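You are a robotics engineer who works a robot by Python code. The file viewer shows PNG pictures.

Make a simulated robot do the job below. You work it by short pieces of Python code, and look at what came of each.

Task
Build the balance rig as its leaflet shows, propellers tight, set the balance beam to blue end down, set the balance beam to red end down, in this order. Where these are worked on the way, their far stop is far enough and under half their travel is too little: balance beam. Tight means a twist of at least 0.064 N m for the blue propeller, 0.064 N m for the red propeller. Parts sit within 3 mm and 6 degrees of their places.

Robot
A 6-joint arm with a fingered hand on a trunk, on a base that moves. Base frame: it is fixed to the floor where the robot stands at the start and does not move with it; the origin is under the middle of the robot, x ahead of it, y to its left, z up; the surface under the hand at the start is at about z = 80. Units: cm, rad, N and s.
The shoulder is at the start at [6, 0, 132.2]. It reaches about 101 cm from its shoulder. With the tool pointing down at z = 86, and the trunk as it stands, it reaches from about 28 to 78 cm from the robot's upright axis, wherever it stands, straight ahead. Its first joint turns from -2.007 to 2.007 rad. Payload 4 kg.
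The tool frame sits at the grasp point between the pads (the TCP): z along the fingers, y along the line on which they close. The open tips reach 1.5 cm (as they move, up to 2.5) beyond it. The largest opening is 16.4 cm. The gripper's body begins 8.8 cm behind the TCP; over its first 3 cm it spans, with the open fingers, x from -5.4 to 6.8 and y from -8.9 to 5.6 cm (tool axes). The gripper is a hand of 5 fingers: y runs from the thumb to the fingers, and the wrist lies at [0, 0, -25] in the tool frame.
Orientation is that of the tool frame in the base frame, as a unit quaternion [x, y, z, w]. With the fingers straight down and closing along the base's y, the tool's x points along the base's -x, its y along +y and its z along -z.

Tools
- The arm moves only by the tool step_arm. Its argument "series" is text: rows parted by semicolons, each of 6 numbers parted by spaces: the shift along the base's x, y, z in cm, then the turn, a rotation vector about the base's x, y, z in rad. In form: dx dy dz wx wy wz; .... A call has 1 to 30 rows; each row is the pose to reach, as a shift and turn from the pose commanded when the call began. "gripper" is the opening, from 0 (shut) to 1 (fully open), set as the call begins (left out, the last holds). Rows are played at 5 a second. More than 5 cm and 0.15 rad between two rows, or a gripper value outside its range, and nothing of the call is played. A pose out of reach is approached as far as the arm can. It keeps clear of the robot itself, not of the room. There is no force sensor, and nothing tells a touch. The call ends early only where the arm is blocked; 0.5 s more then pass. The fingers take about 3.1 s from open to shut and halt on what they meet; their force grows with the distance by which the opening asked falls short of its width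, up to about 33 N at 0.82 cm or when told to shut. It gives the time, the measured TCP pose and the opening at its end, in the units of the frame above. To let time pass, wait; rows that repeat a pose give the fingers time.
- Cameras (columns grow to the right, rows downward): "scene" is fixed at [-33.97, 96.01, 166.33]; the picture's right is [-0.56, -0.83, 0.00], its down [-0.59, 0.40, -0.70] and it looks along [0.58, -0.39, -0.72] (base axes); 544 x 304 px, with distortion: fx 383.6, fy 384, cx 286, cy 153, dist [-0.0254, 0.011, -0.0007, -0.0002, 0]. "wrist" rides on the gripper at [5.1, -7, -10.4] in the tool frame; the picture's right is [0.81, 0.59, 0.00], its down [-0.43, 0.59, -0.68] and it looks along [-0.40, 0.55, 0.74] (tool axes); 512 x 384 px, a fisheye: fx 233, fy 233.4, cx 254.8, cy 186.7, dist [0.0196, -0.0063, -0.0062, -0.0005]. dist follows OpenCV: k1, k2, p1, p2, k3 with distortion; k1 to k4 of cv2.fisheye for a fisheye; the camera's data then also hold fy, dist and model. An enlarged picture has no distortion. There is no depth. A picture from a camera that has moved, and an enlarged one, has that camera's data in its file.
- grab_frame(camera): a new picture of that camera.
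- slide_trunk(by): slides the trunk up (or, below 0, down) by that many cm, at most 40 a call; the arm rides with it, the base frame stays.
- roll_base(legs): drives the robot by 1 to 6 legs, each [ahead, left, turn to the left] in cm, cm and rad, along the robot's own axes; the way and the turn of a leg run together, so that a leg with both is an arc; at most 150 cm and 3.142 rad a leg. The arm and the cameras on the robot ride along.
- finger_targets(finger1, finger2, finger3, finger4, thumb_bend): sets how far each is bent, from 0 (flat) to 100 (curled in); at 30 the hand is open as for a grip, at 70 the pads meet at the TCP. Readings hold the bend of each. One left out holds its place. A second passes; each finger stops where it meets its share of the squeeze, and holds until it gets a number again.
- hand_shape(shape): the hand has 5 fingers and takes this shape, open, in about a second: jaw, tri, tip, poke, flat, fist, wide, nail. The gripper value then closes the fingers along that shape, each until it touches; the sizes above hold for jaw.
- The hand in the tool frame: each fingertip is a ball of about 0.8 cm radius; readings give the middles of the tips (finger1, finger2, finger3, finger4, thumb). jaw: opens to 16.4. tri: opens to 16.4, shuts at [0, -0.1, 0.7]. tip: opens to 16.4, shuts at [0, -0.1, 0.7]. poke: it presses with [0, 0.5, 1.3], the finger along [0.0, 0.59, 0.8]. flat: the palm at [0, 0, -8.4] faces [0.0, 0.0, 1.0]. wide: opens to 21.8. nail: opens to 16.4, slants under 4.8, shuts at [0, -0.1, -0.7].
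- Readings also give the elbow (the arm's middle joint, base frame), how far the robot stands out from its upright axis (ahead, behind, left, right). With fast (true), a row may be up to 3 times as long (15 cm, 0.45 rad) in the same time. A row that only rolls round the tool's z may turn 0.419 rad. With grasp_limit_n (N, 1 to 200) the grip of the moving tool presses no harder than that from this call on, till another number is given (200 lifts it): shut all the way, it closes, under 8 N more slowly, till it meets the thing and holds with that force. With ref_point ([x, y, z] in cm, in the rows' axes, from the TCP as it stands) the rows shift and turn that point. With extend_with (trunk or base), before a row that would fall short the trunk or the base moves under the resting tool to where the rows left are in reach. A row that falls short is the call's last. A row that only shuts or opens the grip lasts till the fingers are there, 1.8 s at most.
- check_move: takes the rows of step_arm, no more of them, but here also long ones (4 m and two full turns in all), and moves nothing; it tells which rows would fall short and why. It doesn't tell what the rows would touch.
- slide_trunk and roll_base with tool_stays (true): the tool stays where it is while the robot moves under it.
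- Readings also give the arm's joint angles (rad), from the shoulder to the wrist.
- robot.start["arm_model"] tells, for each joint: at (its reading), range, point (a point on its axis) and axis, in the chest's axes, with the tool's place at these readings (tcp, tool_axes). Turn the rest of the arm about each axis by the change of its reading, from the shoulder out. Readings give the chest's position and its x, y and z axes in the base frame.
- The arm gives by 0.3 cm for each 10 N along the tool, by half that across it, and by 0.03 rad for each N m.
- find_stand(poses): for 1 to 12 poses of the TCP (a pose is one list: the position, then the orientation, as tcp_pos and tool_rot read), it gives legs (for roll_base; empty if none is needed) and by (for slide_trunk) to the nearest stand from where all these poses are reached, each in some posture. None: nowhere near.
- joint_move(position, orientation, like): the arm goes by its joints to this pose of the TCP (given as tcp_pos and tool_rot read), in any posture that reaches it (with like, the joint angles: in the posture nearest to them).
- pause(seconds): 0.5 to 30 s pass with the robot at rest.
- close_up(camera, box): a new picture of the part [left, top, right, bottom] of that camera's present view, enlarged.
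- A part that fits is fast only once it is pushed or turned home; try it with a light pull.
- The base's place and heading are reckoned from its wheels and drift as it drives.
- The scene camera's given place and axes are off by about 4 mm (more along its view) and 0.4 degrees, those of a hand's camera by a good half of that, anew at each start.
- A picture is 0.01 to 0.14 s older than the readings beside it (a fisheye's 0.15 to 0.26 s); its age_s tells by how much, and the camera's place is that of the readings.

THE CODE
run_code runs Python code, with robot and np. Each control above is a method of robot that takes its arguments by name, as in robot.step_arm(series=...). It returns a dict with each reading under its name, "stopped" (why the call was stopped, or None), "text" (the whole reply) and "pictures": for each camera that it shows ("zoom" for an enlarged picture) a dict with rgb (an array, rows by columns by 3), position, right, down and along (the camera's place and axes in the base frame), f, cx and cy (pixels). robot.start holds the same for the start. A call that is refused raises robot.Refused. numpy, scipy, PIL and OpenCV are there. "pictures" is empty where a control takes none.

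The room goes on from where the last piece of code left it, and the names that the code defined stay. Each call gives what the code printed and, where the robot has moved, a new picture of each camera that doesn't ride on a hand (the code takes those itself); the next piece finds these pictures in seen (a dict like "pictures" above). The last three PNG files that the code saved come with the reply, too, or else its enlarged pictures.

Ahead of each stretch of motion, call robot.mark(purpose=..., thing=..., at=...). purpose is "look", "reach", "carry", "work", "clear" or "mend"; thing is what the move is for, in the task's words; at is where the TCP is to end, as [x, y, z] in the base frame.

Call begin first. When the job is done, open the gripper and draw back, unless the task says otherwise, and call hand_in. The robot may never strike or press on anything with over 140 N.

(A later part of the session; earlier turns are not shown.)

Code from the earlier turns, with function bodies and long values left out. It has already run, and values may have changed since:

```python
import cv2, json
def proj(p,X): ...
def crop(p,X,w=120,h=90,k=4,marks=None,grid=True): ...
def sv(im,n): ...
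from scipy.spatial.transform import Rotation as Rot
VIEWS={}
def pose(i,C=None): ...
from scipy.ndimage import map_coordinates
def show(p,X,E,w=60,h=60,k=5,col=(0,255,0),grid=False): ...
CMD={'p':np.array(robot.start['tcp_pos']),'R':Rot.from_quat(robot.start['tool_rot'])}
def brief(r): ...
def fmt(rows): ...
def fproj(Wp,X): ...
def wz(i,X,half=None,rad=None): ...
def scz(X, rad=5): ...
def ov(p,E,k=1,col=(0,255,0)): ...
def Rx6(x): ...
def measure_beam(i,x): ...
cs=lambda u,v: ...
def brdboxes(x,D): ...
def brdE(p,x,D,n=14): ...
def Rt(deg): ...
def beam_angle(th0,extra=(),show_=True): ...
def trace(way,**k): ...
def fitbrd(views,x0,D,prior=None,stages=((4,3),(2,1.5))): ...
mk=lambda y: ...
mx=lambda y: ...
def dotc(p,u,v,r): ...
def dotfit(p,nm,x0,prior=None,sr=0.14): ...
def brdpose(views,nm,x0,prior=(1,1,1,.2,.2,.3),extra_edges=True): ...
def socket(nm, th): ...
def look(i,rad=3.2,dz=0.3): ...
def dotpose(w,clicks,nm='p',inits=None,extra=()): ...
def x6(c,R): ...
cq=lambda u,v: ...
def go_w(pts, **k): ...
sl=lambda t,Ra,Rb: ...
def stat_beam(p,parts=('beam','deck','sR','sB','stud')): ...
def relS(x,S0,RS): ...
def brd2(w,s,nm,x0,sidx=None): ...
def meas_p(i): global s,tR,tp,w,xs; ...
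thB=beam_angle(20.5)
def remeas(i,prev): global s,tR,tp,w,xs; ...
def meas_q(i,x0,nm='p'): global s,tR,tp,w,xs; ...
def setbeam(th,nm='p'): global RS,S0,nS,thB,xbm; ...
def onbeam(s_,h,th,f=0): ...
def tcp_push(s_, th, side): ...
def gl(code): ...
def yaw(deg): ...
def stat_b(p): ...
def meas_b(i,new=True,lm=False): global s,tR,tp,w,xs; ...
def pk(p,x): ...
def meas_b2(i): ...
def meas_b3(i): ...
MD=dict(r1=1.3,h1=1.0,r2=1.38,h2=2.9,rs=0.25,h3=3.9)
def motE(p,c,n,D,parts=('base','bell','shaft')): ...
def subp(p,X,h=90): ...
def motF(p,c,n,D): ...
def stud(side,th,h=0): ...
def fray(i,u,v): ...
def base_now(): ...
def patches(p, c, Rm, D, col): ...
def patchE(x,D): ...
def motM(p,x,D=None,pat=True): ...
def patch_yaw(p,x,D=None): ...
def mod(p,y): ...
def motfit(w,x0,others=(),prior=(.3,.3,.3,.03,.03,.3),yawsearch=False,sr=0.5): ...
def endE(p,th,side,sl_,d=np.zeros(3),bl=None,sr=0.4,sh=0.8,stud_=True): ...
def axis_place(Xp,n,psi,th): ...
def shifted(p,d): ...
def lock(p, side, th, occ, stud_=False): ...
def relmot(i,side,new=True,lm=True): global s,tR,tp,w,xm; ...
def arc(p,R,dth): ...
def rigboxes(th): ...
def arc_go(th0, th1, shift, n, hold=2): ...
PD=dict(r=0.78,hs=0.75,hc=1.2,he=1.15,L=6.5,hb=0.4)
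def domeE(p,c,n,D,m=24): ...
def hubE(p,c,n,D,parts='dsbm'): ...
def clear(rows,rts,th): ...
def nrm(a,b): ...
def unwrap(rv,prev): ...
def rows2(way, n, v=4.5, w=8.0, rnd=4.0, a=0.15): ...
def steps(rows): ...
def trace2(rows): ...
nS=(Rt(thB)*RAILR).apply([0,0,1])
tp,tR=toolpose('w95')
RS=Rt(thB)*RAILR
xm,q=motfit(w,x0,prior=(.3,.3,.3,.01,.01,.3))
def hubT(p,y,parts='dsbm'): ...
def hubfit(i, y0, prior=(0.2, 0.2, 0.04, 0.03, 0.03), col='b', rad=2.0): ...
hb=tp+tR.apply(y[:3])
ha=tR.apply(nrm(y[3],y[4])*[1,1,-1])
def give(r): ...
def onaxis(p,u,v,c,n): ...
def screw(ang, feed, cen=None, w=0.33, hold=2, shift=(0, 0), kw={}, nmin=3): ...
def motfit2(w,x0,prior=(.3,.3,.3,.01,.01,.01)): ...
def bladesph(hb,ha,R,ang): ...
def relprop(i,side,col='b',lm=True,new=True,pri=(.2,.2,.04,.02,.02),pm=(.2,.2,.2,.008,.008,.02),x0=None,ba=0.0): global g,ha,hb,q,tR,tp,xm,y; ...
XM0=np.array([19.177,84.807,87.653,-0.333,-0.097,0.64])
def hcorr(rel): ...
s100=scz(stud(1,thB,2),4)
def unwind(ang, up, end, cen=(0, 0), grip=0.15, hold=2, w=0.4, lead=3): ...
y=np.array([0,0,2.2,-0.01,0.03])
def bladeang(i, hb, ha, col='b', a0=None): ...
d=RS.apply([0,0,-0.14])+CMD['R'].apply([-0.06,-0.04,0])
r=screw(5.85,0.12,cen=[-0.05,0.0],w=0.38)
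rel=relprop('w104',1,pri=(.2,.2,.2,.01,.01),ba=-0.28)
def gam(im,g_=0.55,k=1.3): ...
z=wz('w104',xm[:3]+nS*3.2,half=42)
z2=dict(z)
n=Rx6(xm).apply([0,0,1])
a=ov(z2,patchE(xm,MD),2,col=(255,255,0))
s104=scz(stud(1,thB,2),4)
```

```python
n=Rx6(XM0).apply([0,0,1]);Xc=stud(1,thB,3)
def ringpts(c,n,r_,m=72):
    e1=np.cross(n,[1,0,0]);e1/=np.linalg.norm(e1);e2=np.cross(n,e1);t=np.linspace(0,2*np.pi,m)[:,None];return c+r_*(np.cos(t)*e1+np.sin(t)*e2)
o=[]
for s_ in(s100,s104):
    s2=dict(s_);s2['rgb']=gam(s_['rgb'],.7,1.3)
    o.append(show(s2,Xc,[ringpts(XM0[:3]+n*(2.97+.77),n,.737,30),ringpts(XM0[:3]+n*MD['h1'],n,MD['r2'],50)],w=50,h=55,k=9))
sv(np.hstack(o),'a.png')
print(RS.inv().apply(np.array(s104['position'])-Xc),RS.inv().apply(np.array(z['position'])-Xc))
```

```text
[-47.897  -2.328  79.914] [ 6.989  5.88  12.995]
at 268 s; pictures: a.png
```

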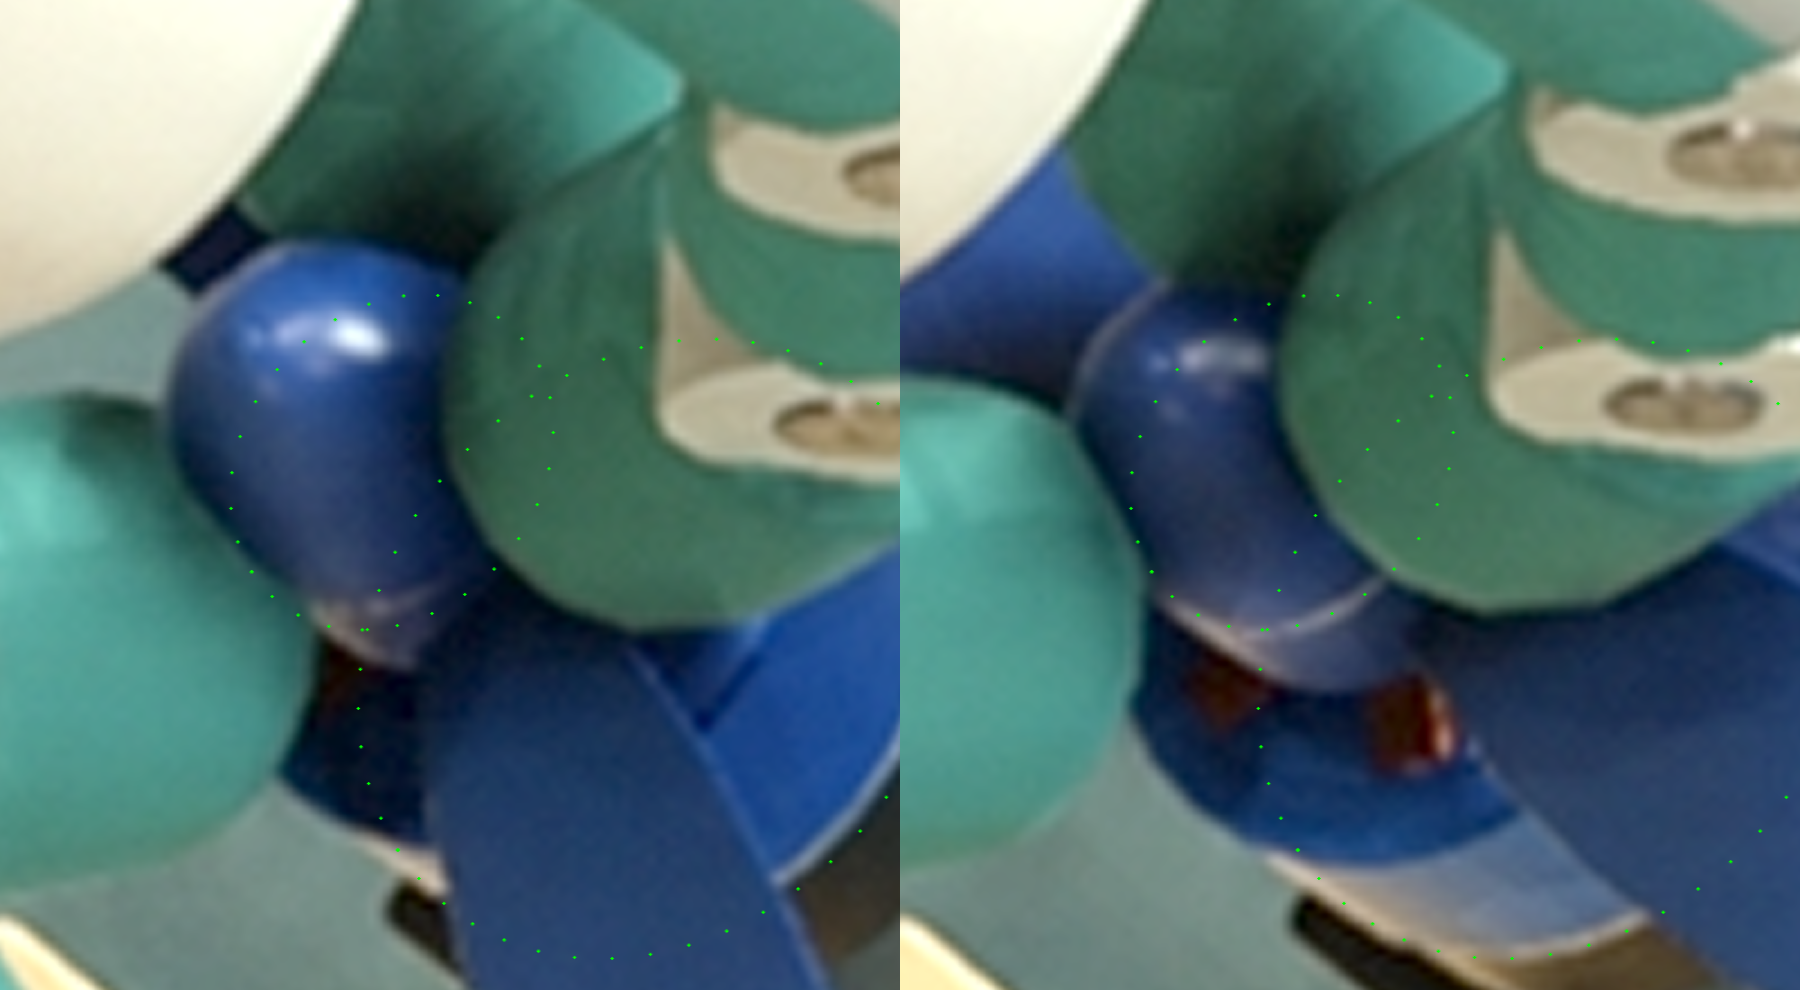

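```python
d=RS.apply([0,0,0.25])
r=robot.step_arm(series=fmt(np.array([np.r_[d*0.3,0,0,0],np.r_[d,0,0,0],np.r_[d,0,0,0],np.r_[d,0,0,0]])),gripper=0.15);CMD['p']=CMD['p']+d;brief(r);print(give(r))
y=np.array([-0.05,0,2.3,-0.01,0.025])
rel=relprop('w105',1,pri=(.2,.2,.2,.01,.01),ba=-0.35);print('h on axis',hcorr(rel),'hub in hand',y,'blade',bladeang('w105',hb,ha))
s105=scz(stud(1,thB,2),4);s2=dict(s105);s2['rgb']=gam(s105['rgb'],.7,1.3)
sv(show(s2,Xc,[ringpts(XM0[:3]+n*(2.97+.77),n,.737,30),ringpts(XM0[:3]+n*MD['h1'],n,MD['r2'],50)],w=50,h=55,k=9),'b.png')
```

```text
t 270.2 tcp [18.87, 86.52, 92.63] err [ 0.072  0.039 -0.068] [-7.45  -2.851 -0.355] open 2.48 stopped None
  q [-1.286, 1.229, 0.0, 1.07, -0.208, 1.15, 2.925] bend [0.0, 64.0, 64.0, 9.0, 64.0] chest [-8.62, 30.32, 132.24]
[ 0.08   0.039 -0.058]
pnp w105 [ 0.011 -0.133  0.04 ] [-4.524 -0.125  0.643] {'railL': 0.0, 'footLB': 0.0}
fit [ 0.007  0.016  2.285 -0.013  0.021] rms 0.39
fit [19.182 84.776 87.696 -0.332 -0.096  0.635] rms 0.07
motor rel [-0.085 -0.044  0.024] yaw 36.4 | hub vs motor [0.047 0.06  3.003] axis [-0.016 -0.007  1.   ]
h on axis 2.8960522025640483 hub in hand [ 0.007  0.016  2.285 -0.013  0.021] blade (-19.4, 2.9)
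at 270 s; pictures: scene, a.png, b.png
```

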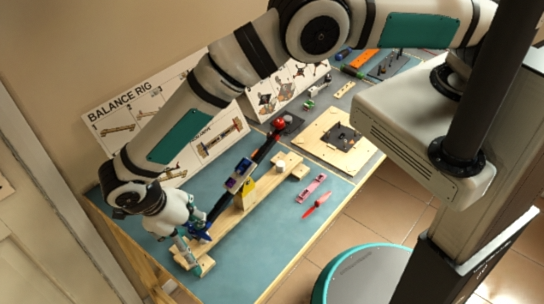

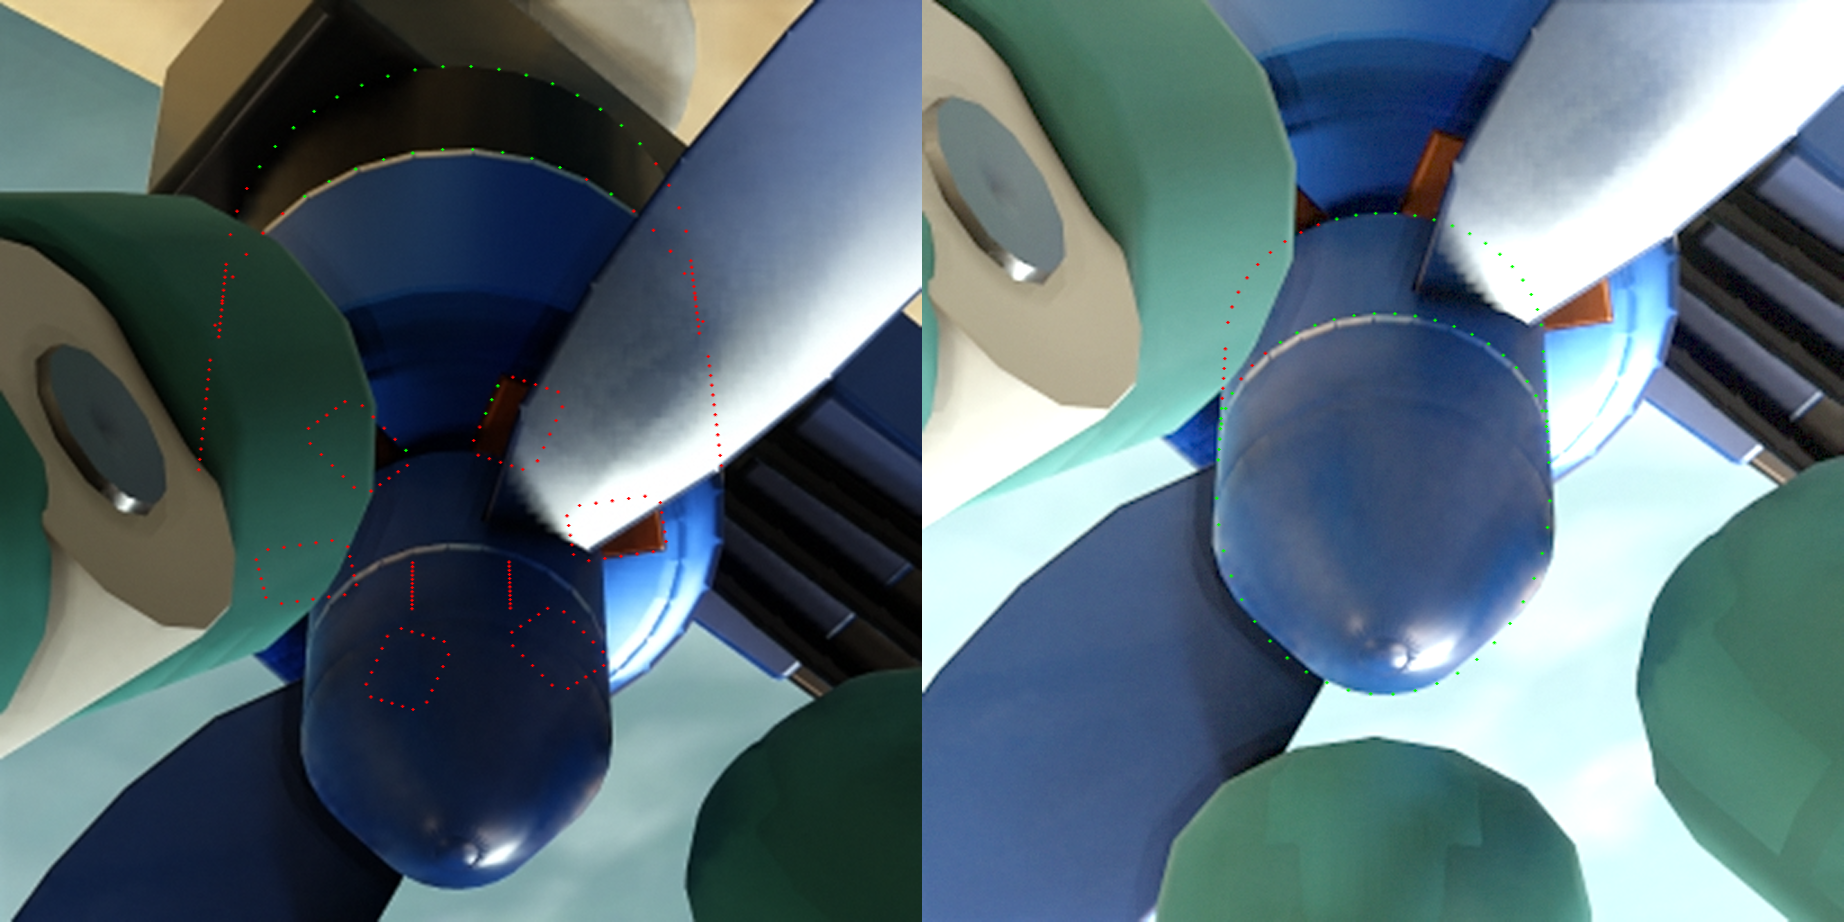

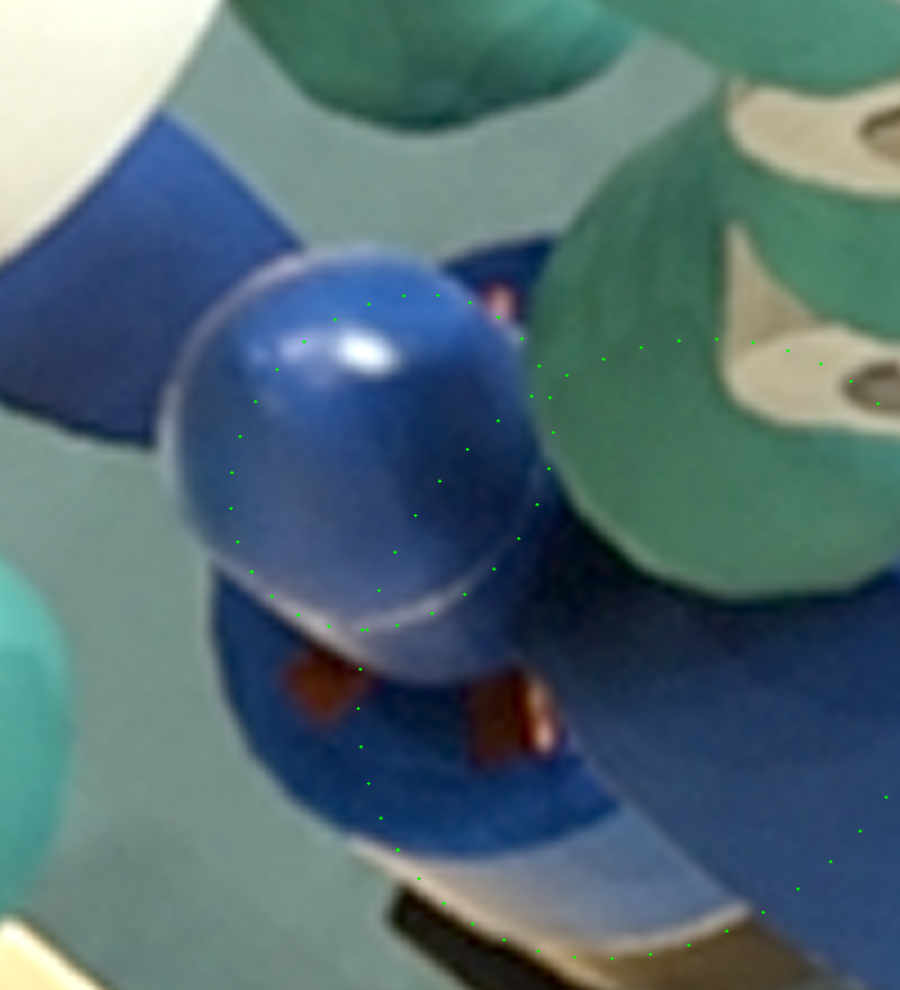

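```python
r=unwind(5.85,0.4,-0.12,lead=1)
y=np.array([0,0,2.15,-0.01,0.025])
rel=relprop('w106',1,pri=(.2,.2,.2,.01,.01),ba=-0.77);print('h on axis',hcorr(rel),'hub in hand',y,'blade',bladeang('w106',hb,ha))
def onaxis_inhand(rel): return tR.inv().apply(xm[:3]+Rx6(xm).apply([0,0,hcorr(rel)])-tp)
print('axis point in hand',onaxis_inhand(rel))
```

```text
t 274.5 tcp [18.74, 86.41, 92.59] err [-0.07  -0.032  0.005] [-8.427  1.966 -3.181] open 2.48 stopped None
  q [-1.286, 1.229, 0.0, 1.072, -0.204, 1.148, -2.925] bend [0.0, 64.0, 64.0, 9.0, 64.0] chest [-8.62, 30.32, 132.24]
give [-0.076 -0.012  0.001] [[11.31, -3.57, -1.01], [1.17, 1.59, 0.71], [-1.15, 1.73, 0.72], [-10.77, -3.4, -0.62], [0.03, -2.0, 0.62]]
pnp w106 [-0.001 -0.049  0.013] [-1.719  0.111  0.223] {'footLB': 0.0}
fit [ 0.084 -0.061  2.129 -0.011  0.022] rms 0.39
fit [19.173 84.787 87.697 -0.337 -0.1    0.636] rms 0.13
motor rel [-0.09  -0.031  0.029] yaw 36.4 | hub vs motor [0.09  0.051 3.048] axis [-0.018 -0.002  1.   ]
h on axis 2.9047595184117725 hub in hand [ 0.084 -0.061  2.129 -0.011  0.022] blade (-44.2, 4.0)
axis point in hand [0.041 0.021 2.273]
at 275 s; pictures: scene, a.png
```

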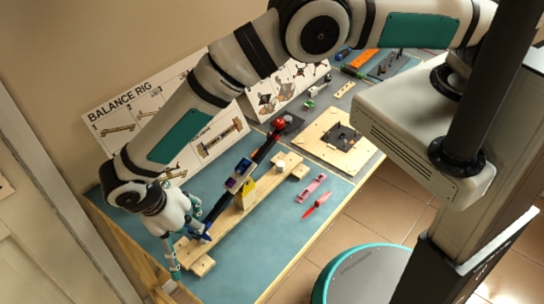

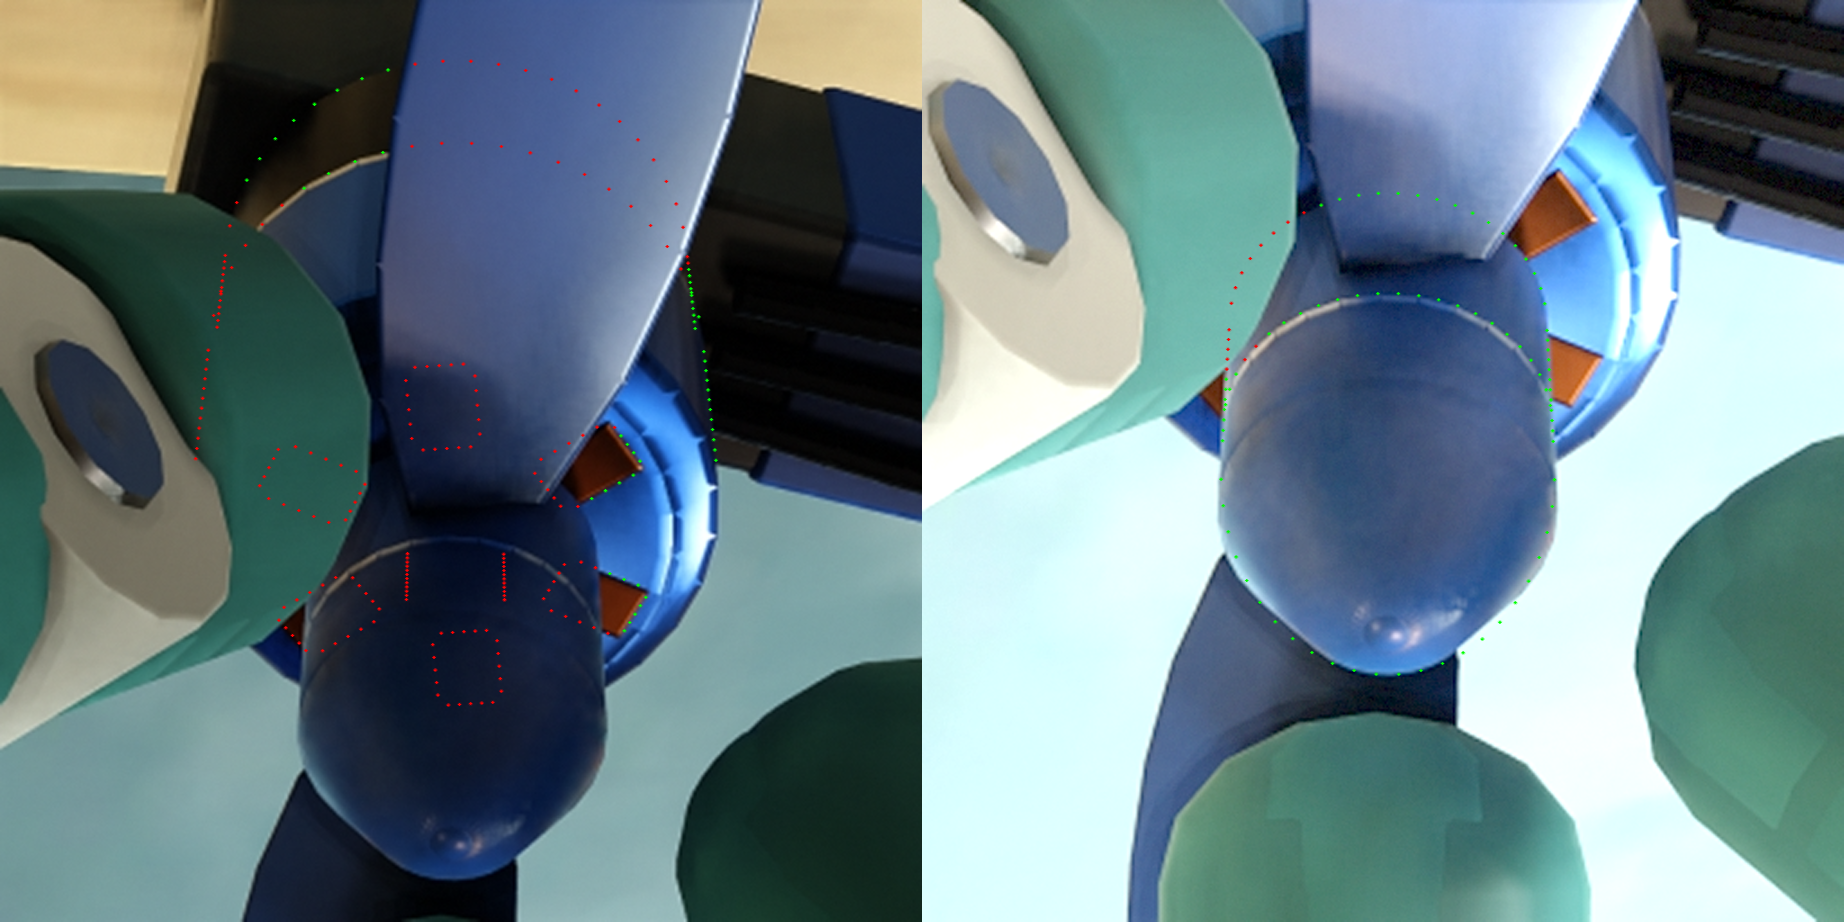

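```python
def stroke(ang,down,feed,cen=(0,0),lim=12,w=0.38,lead=3,hold=1,move=(0,0)):
    # close on the hub while sinking by down, then turn clockwise
    R0=CMD['R'];z=R0.apply([0,0,1]);n=max(3,int(np.ceil(abs(ang)/w*1.15)));t=np.arange(1,n+1)/n;a=0.13 if n>6 else 0.25
    s=np.r_[np.zeros(lead),np.where(t<a,t**2/(2*a),np.where(t>1-a,1-a-(1-t)**2/(2*a),t-a/2))/(1-a)];cen=np.r_[cen,0];rows=[]
    for u in s:
        R_=Rot.from_rotvec(z*ang*u)*R0;rows.append(np.r_[R0.apply(cen)-R_.apply(cen)+z*(down+feed*u)+R0.apply([*move,0]),z*ang*u])
    rows=np.array(rows+rows[-1:]*hold);c=robot.check_move(series=fmt(rows));assert c['text'].startswith('every row'),c['text']
    r=robot.step_arm(series=fmt(rows),gripper=0.0,grasp_limit_n=lim)
    CMD['p']=CMD['p']+rows[-1,:3];CMD['R']=R_;brief(r);print('give',give(r),r['fingertips'])
    if r['stopped']: print(r['text'])
    return r
r=stroke(5.85,0.12,0.1,hold=2)
y=np.array([0,0,2.2,-0.01,0.025])
rel=relprop('w107',1,pri=(.2,.2,.1,.01,.01),ba=-0.8);print('h on axis',hcorr(rel),'hub in hand',y,'blade',bladeang('w107',hb,ha))
print('axis point in hand',onaxis_inhand(rel))
sv(cv2.resize(VIEWS['w107']['rgb'],None,fx=2,fy=2,interpolation=cv2.INTER_CUBIC),'b.png')
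```

```text
t 279.3 tcp [18.83, 86.38, 92.45] err [-0.001  0.01   0.072] [-11.112  -3.941  -6.445] open 0.93 stopped None
  q [-1.286, 1.232, 0.0, 1.07, -0.208, 1.15, 2.934] bend [16.0, 68.0, 68.0, 15.0, 68.0] chest [-8.64, 30.29, 132.24]
give [ 0.002 -0.015  0.071] [[10.24, -3.28, -0.35], [0.78, 0.99, 0.61], [-0.74, 1.04, 0.66], [-10.31, -3.43, -0.36], [-0.07, -1.25, 0.69]]
pnp w107 [-0.07   0.023 -0.012] [1.307 3.03  0.961] {'railL': 0.01, 'footLB': 0.01}
fit [ 0.073 -0.037  2.266 -0.01   0.022] rms 0.37
fit [19.174 84.789 87.642 -0.334 -0.1    0.636] rms 0.17
motor rel [-0.088 -0.011 -0.022] yaw 36.4 | hub vs motor [-0.002  0.012  2.858] axis [-0.01  -0.009  1.   ]
h on axis 2.848751344500328 hub in hand [ 0.073 -0.037  2.266 -0.01   0.022] blade (-49.6, 3.1)
axis point in hand [ 0.077 -0.031  2.275]
at 279 s; pictures: scene, a.png, b.png
```

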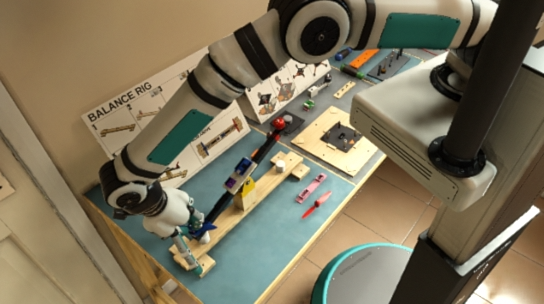

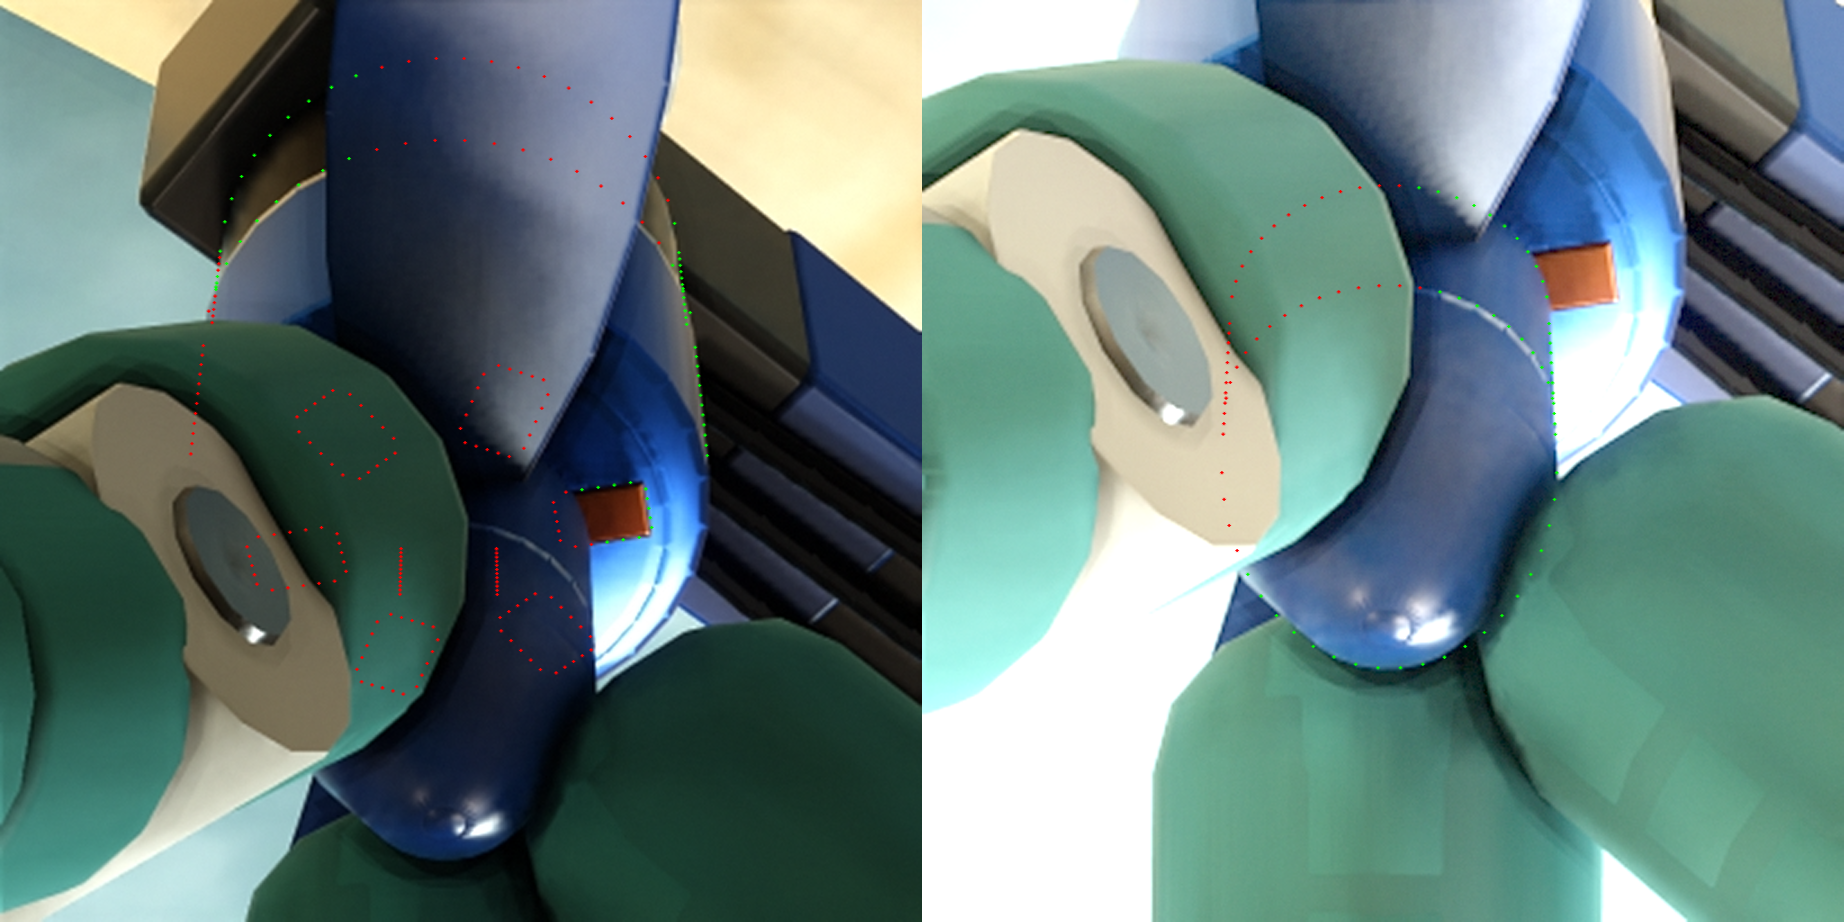

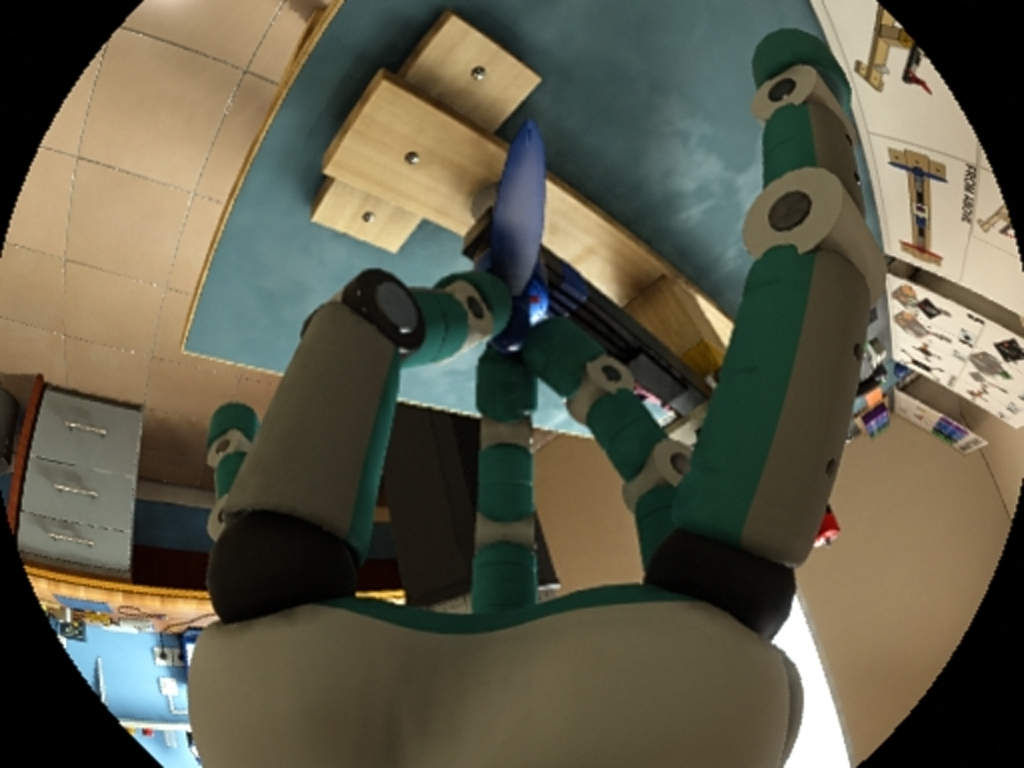

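```python
r=unwind(5.85,0.65,0.13,lead=2)
y=np.array([0,0,2.25,-0.01,0.025])
rel=relprop('w108',1,pri=(.2,.2,.1,.01,.01),ba=-1.3);print('h on axis',hcorr(rel),'hub in hand',y,'blade',bladeang('w108',hb,ha))
print('axis point in hand',onaxis_inhand(rel))
```

```text
t 284.6 tcp [18.81, 86.44, 92.56] err [-0.009  0.027  0.06 ] [-12.666   0.788  -3.197] open 2.5 stopped None
  q [-1.285, 1.236, 0.0, 1.061, -0.206, 1.155, -2.929] bend [0.0, 64.0, 64.0, 0.0, 64.0] chest [-8.61, 30.32, 132.24]
give [-0.     0.007  0.066] [[11.3, -3.65, -1.08], [1.26, 1.75, 0.53], [-1.17, 1.58, 0.66], [-11.32, -3.62, -1.05], [0.01, -1.99, 0.71]]
pnp w108 [-0.081 -0.074  0.032] [-2.678  2.809 -0.351] {'footLB': 0.0}
fit [ 0.019  0.057  2.21  -0.009  0.022] rms 0.44
fit [19.189 84.833 87.77  -0.334 -0.096  0.638] rms 0.21
motor rel [-0.062 -0.018  0.111] yaw 36.6 | hub vs motor [0.054 0.025 2.899] axis [-0.013 -0.     1.   ]
h on axis 2.8165614130133045 hub in hand [ 0.019  0.057  2.21  -0.009  0.022] blade (-73.6, 4.0)
axis point in hand [0.001 0.1   2.293]
at 285 s; pictures: scene, a.png
```

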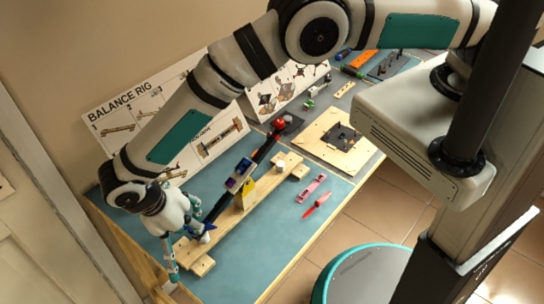

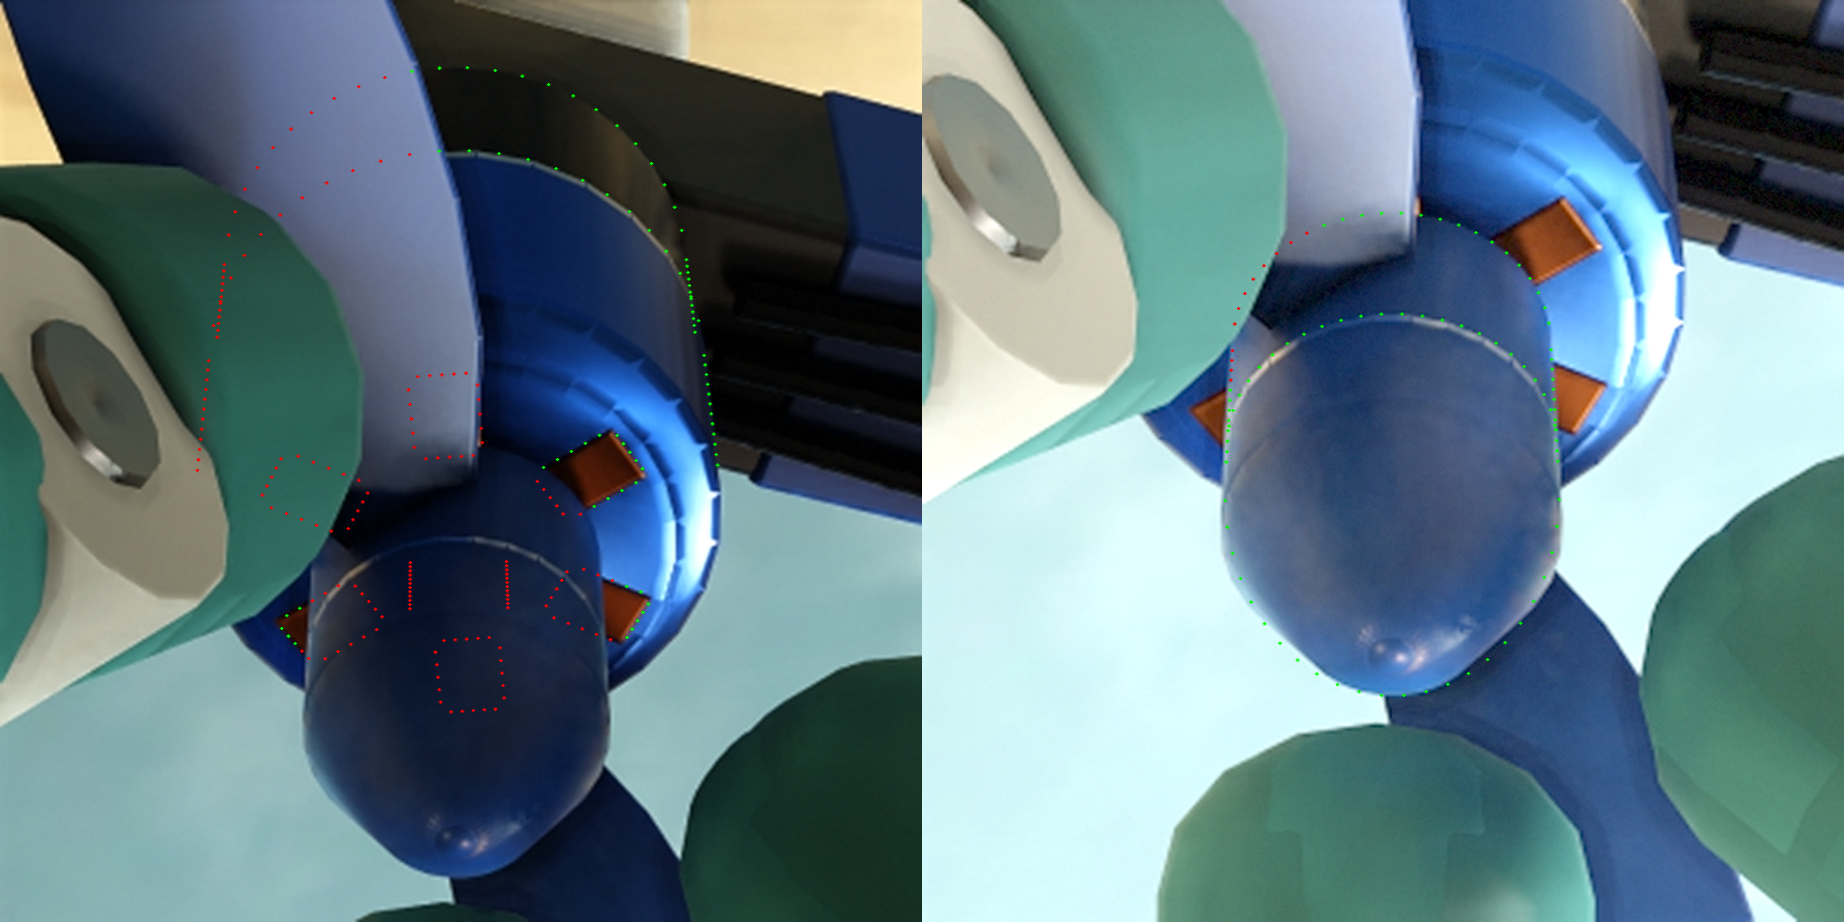

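```python
r=stroke(5.85,0.12,0.08,hold=2,cen=(0,0.04))
y=np.array([0,0,2.25,-0.01,0.025])
rel=relprop('w109',1,pri=(.2,.2,.1,.01,.01),ba=-1.4);print('h on axis',hcorr(rel),'hub in hand',y,'blade',bladeang('w109',hb,ha))
print('axis point in hand',onaxis_inhand(rel))
sv(cv2.resize(VIEWS['w109']['rgb'],None,fx=2,fy=2,interpolation=cv2.INTER_CUBIC),'b.png')
```

```text
t 289.3 tcp [18.87, 86.32, 92.48] err [ 0.049 -0.03   0.171] [-9.144 -3.895 -6.355] open 1.08 stopped None
  q [-1.286, 1.23, 0.0, 1.075, -0.208, 1.143, 2.932] bend [12.0, 68.0, 67.0, 15.0, 68.0] chest [-8.64, 30.31, 132.24]
give [ 0.038 -0.098  0.146] [[10.53, -3.41, -0.45], [0.68, 1.14, 0.59], [-0.92, 0.98, 0.62], [-10.32, -3.41, -0.3], [0.0, -1.17, 0.67]]
pnp w109 [ 0.009 -0.084  0.035] [-3.003 -0.264  0.176] {'footLB': 0.0}
fit [-0.045  0.009  2.267 -0.012  0.024] rms 0.31
fit [19.156 84.815 87.713 -0.337 -0.099  0.642] rms 0.16
motor rel [-0.099 -0.007  0.055] yaw 36.8 | hub vs motor [-0.01   0.005  2.743] axis [-0.016 -0.011  1.   ]
h on axis 2.748657446895753 hub in hand [-0.045  0.009  2.267 -0.012  0.024] blade (-75.9, 4.0)
axis point in hand [-0.031 -0.003  2.261]
at 289 s; pictures: scene, a.png, b.png
```

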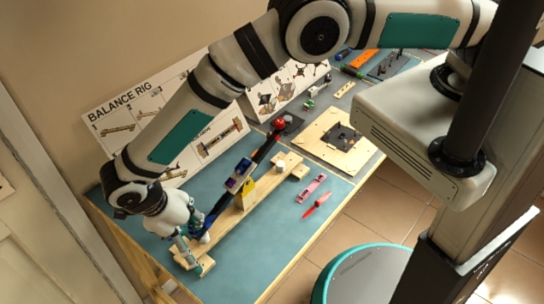

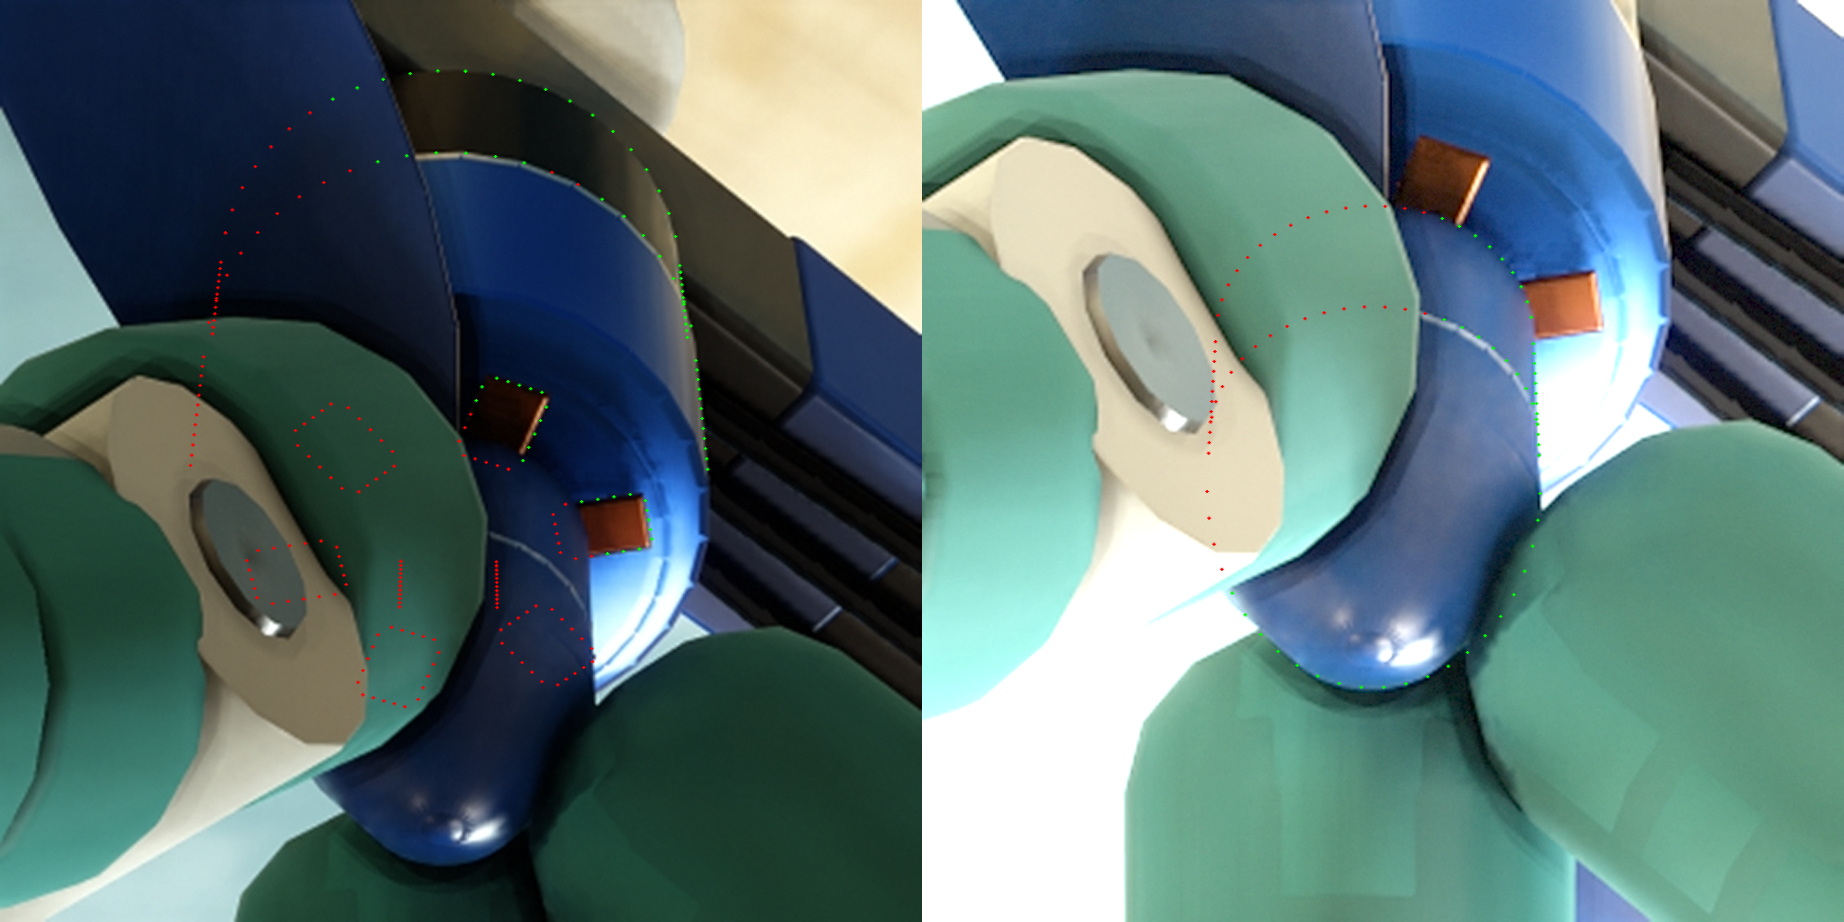

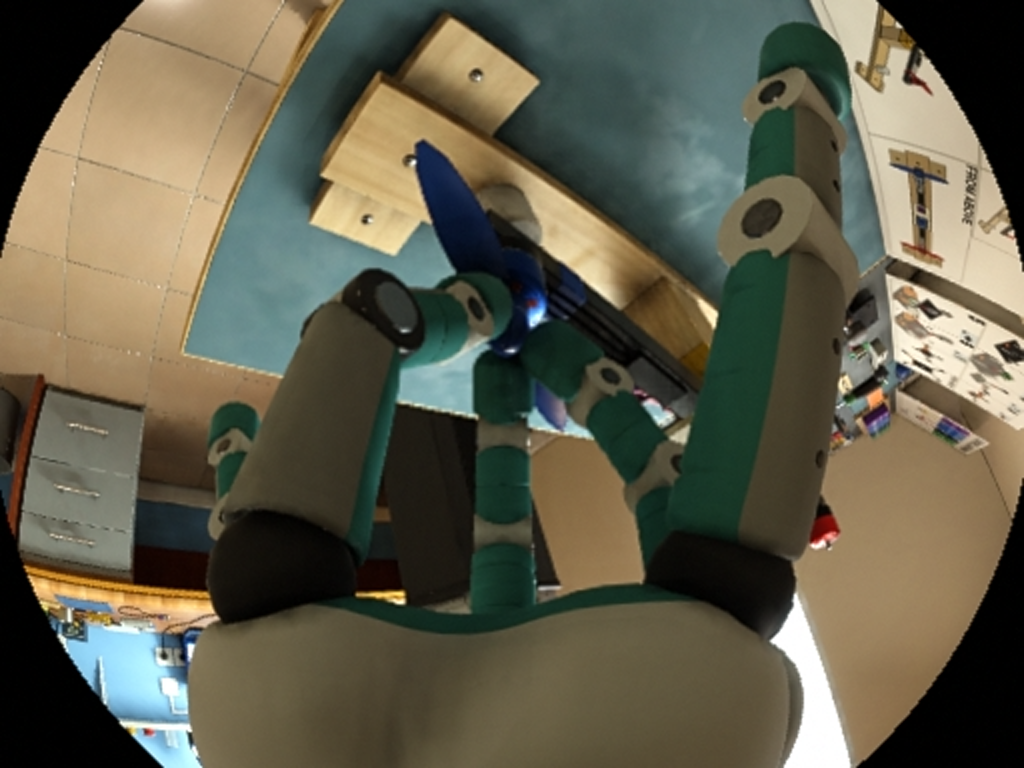

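```python
r=unwind(5.2,0.7,0.16,lead=2,hold=0)
r=stroke(3.5,0.12,0.04,hold=2,cen=(0,0.0))
y=np.array([0,0,2.25,-0.01,0.025])
rel=relprop('w110',1,pri=(.2,.2,.1,.01,.01),ba=0.7);print('h on axis',hcorr(rel),'hub in hand',y,'blade',bladeang('w110',hb,ha),'expected without slip',(-75.9+np.degrees(5.2)+90)%180-90)
print('axis point in hand',onaxis_inhand(rel))
sv(cv2.resize(VIEWS['w110']['rgb'],None,fx=2,fy=2,interpolation=cv2.INTER_CUBIC),'b.png')
```

```text
t 294.0 tcp [18.93, 86.5, 92.46] err [0.124 0.098 0.   ] [-7.173  3.53  -2.249] open 2.46 stopped None
  q [-1.285, 1.23, 0.0, 1.07, -0.202, 1.147, -2.279] bend [8.0, 64.0, 64.0, 0.0, 64.0] chest [-8.62, 30.3, 132.24]
give [0.147 0.054 0.02 ] [[10.89, -3.5, -0.72], [1.24, 1.76, 0.67], [-1.13, 1.67, 0.57], [-11.31, -3.61, -1.09], [-0.02, -1.96, 0.68]]
t 297.3 tcp [18.72, 86.2, 92.4] err [-0.101 -0.15   0.091] [  2.349 -10.249  -4.943] open 0.94 stopped None
  q [-1.288, 1.222, 0.0, 1.093, -0.215, 1.124, 1.239] bend [15.0, 67.0, 67.0, 15.0, 68.0] chest [-8.64, 30.26, 132.24]
give [-0.14  -0.139  0.046] [[10.19, -3.22, -0.17], [0.69, 1.05, 0.69], [-0.81, 1.07, 0.83], [-10.32, -3.4, -0.29], [0.03, -1.13, 0.63]]
pnp w110 [ 0.028 -0.145 -0.061] [1.139 0.962 6.88 ] {'footLF': 0.0, 'railL': 0.01, 'footLB': 0.0, 'footRF': 0.02}
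fit [-0.041  0.018  2.301 -0.007  0.026] rms 0.25
fit [19.249 84.756 87.586 -0.337 -0.099  0.642] rms 0.15
motor rel [-0.026 -0.041 -0.093] yaw 36.8 | hub vs motor [0.006 0.019 2.734] axis [ 0.016 -0.009  1.   ]
h on axis 2.7216488222246378 hub in hand [-0.041  0.018  2.301 -0.007  0.026] blade (38.6, 4.0) expected without slip 42.038053468028124
axis point in hand [-0.048  0.017  2.314]
at 297 s; pictures: scene, a.png, b.png
```

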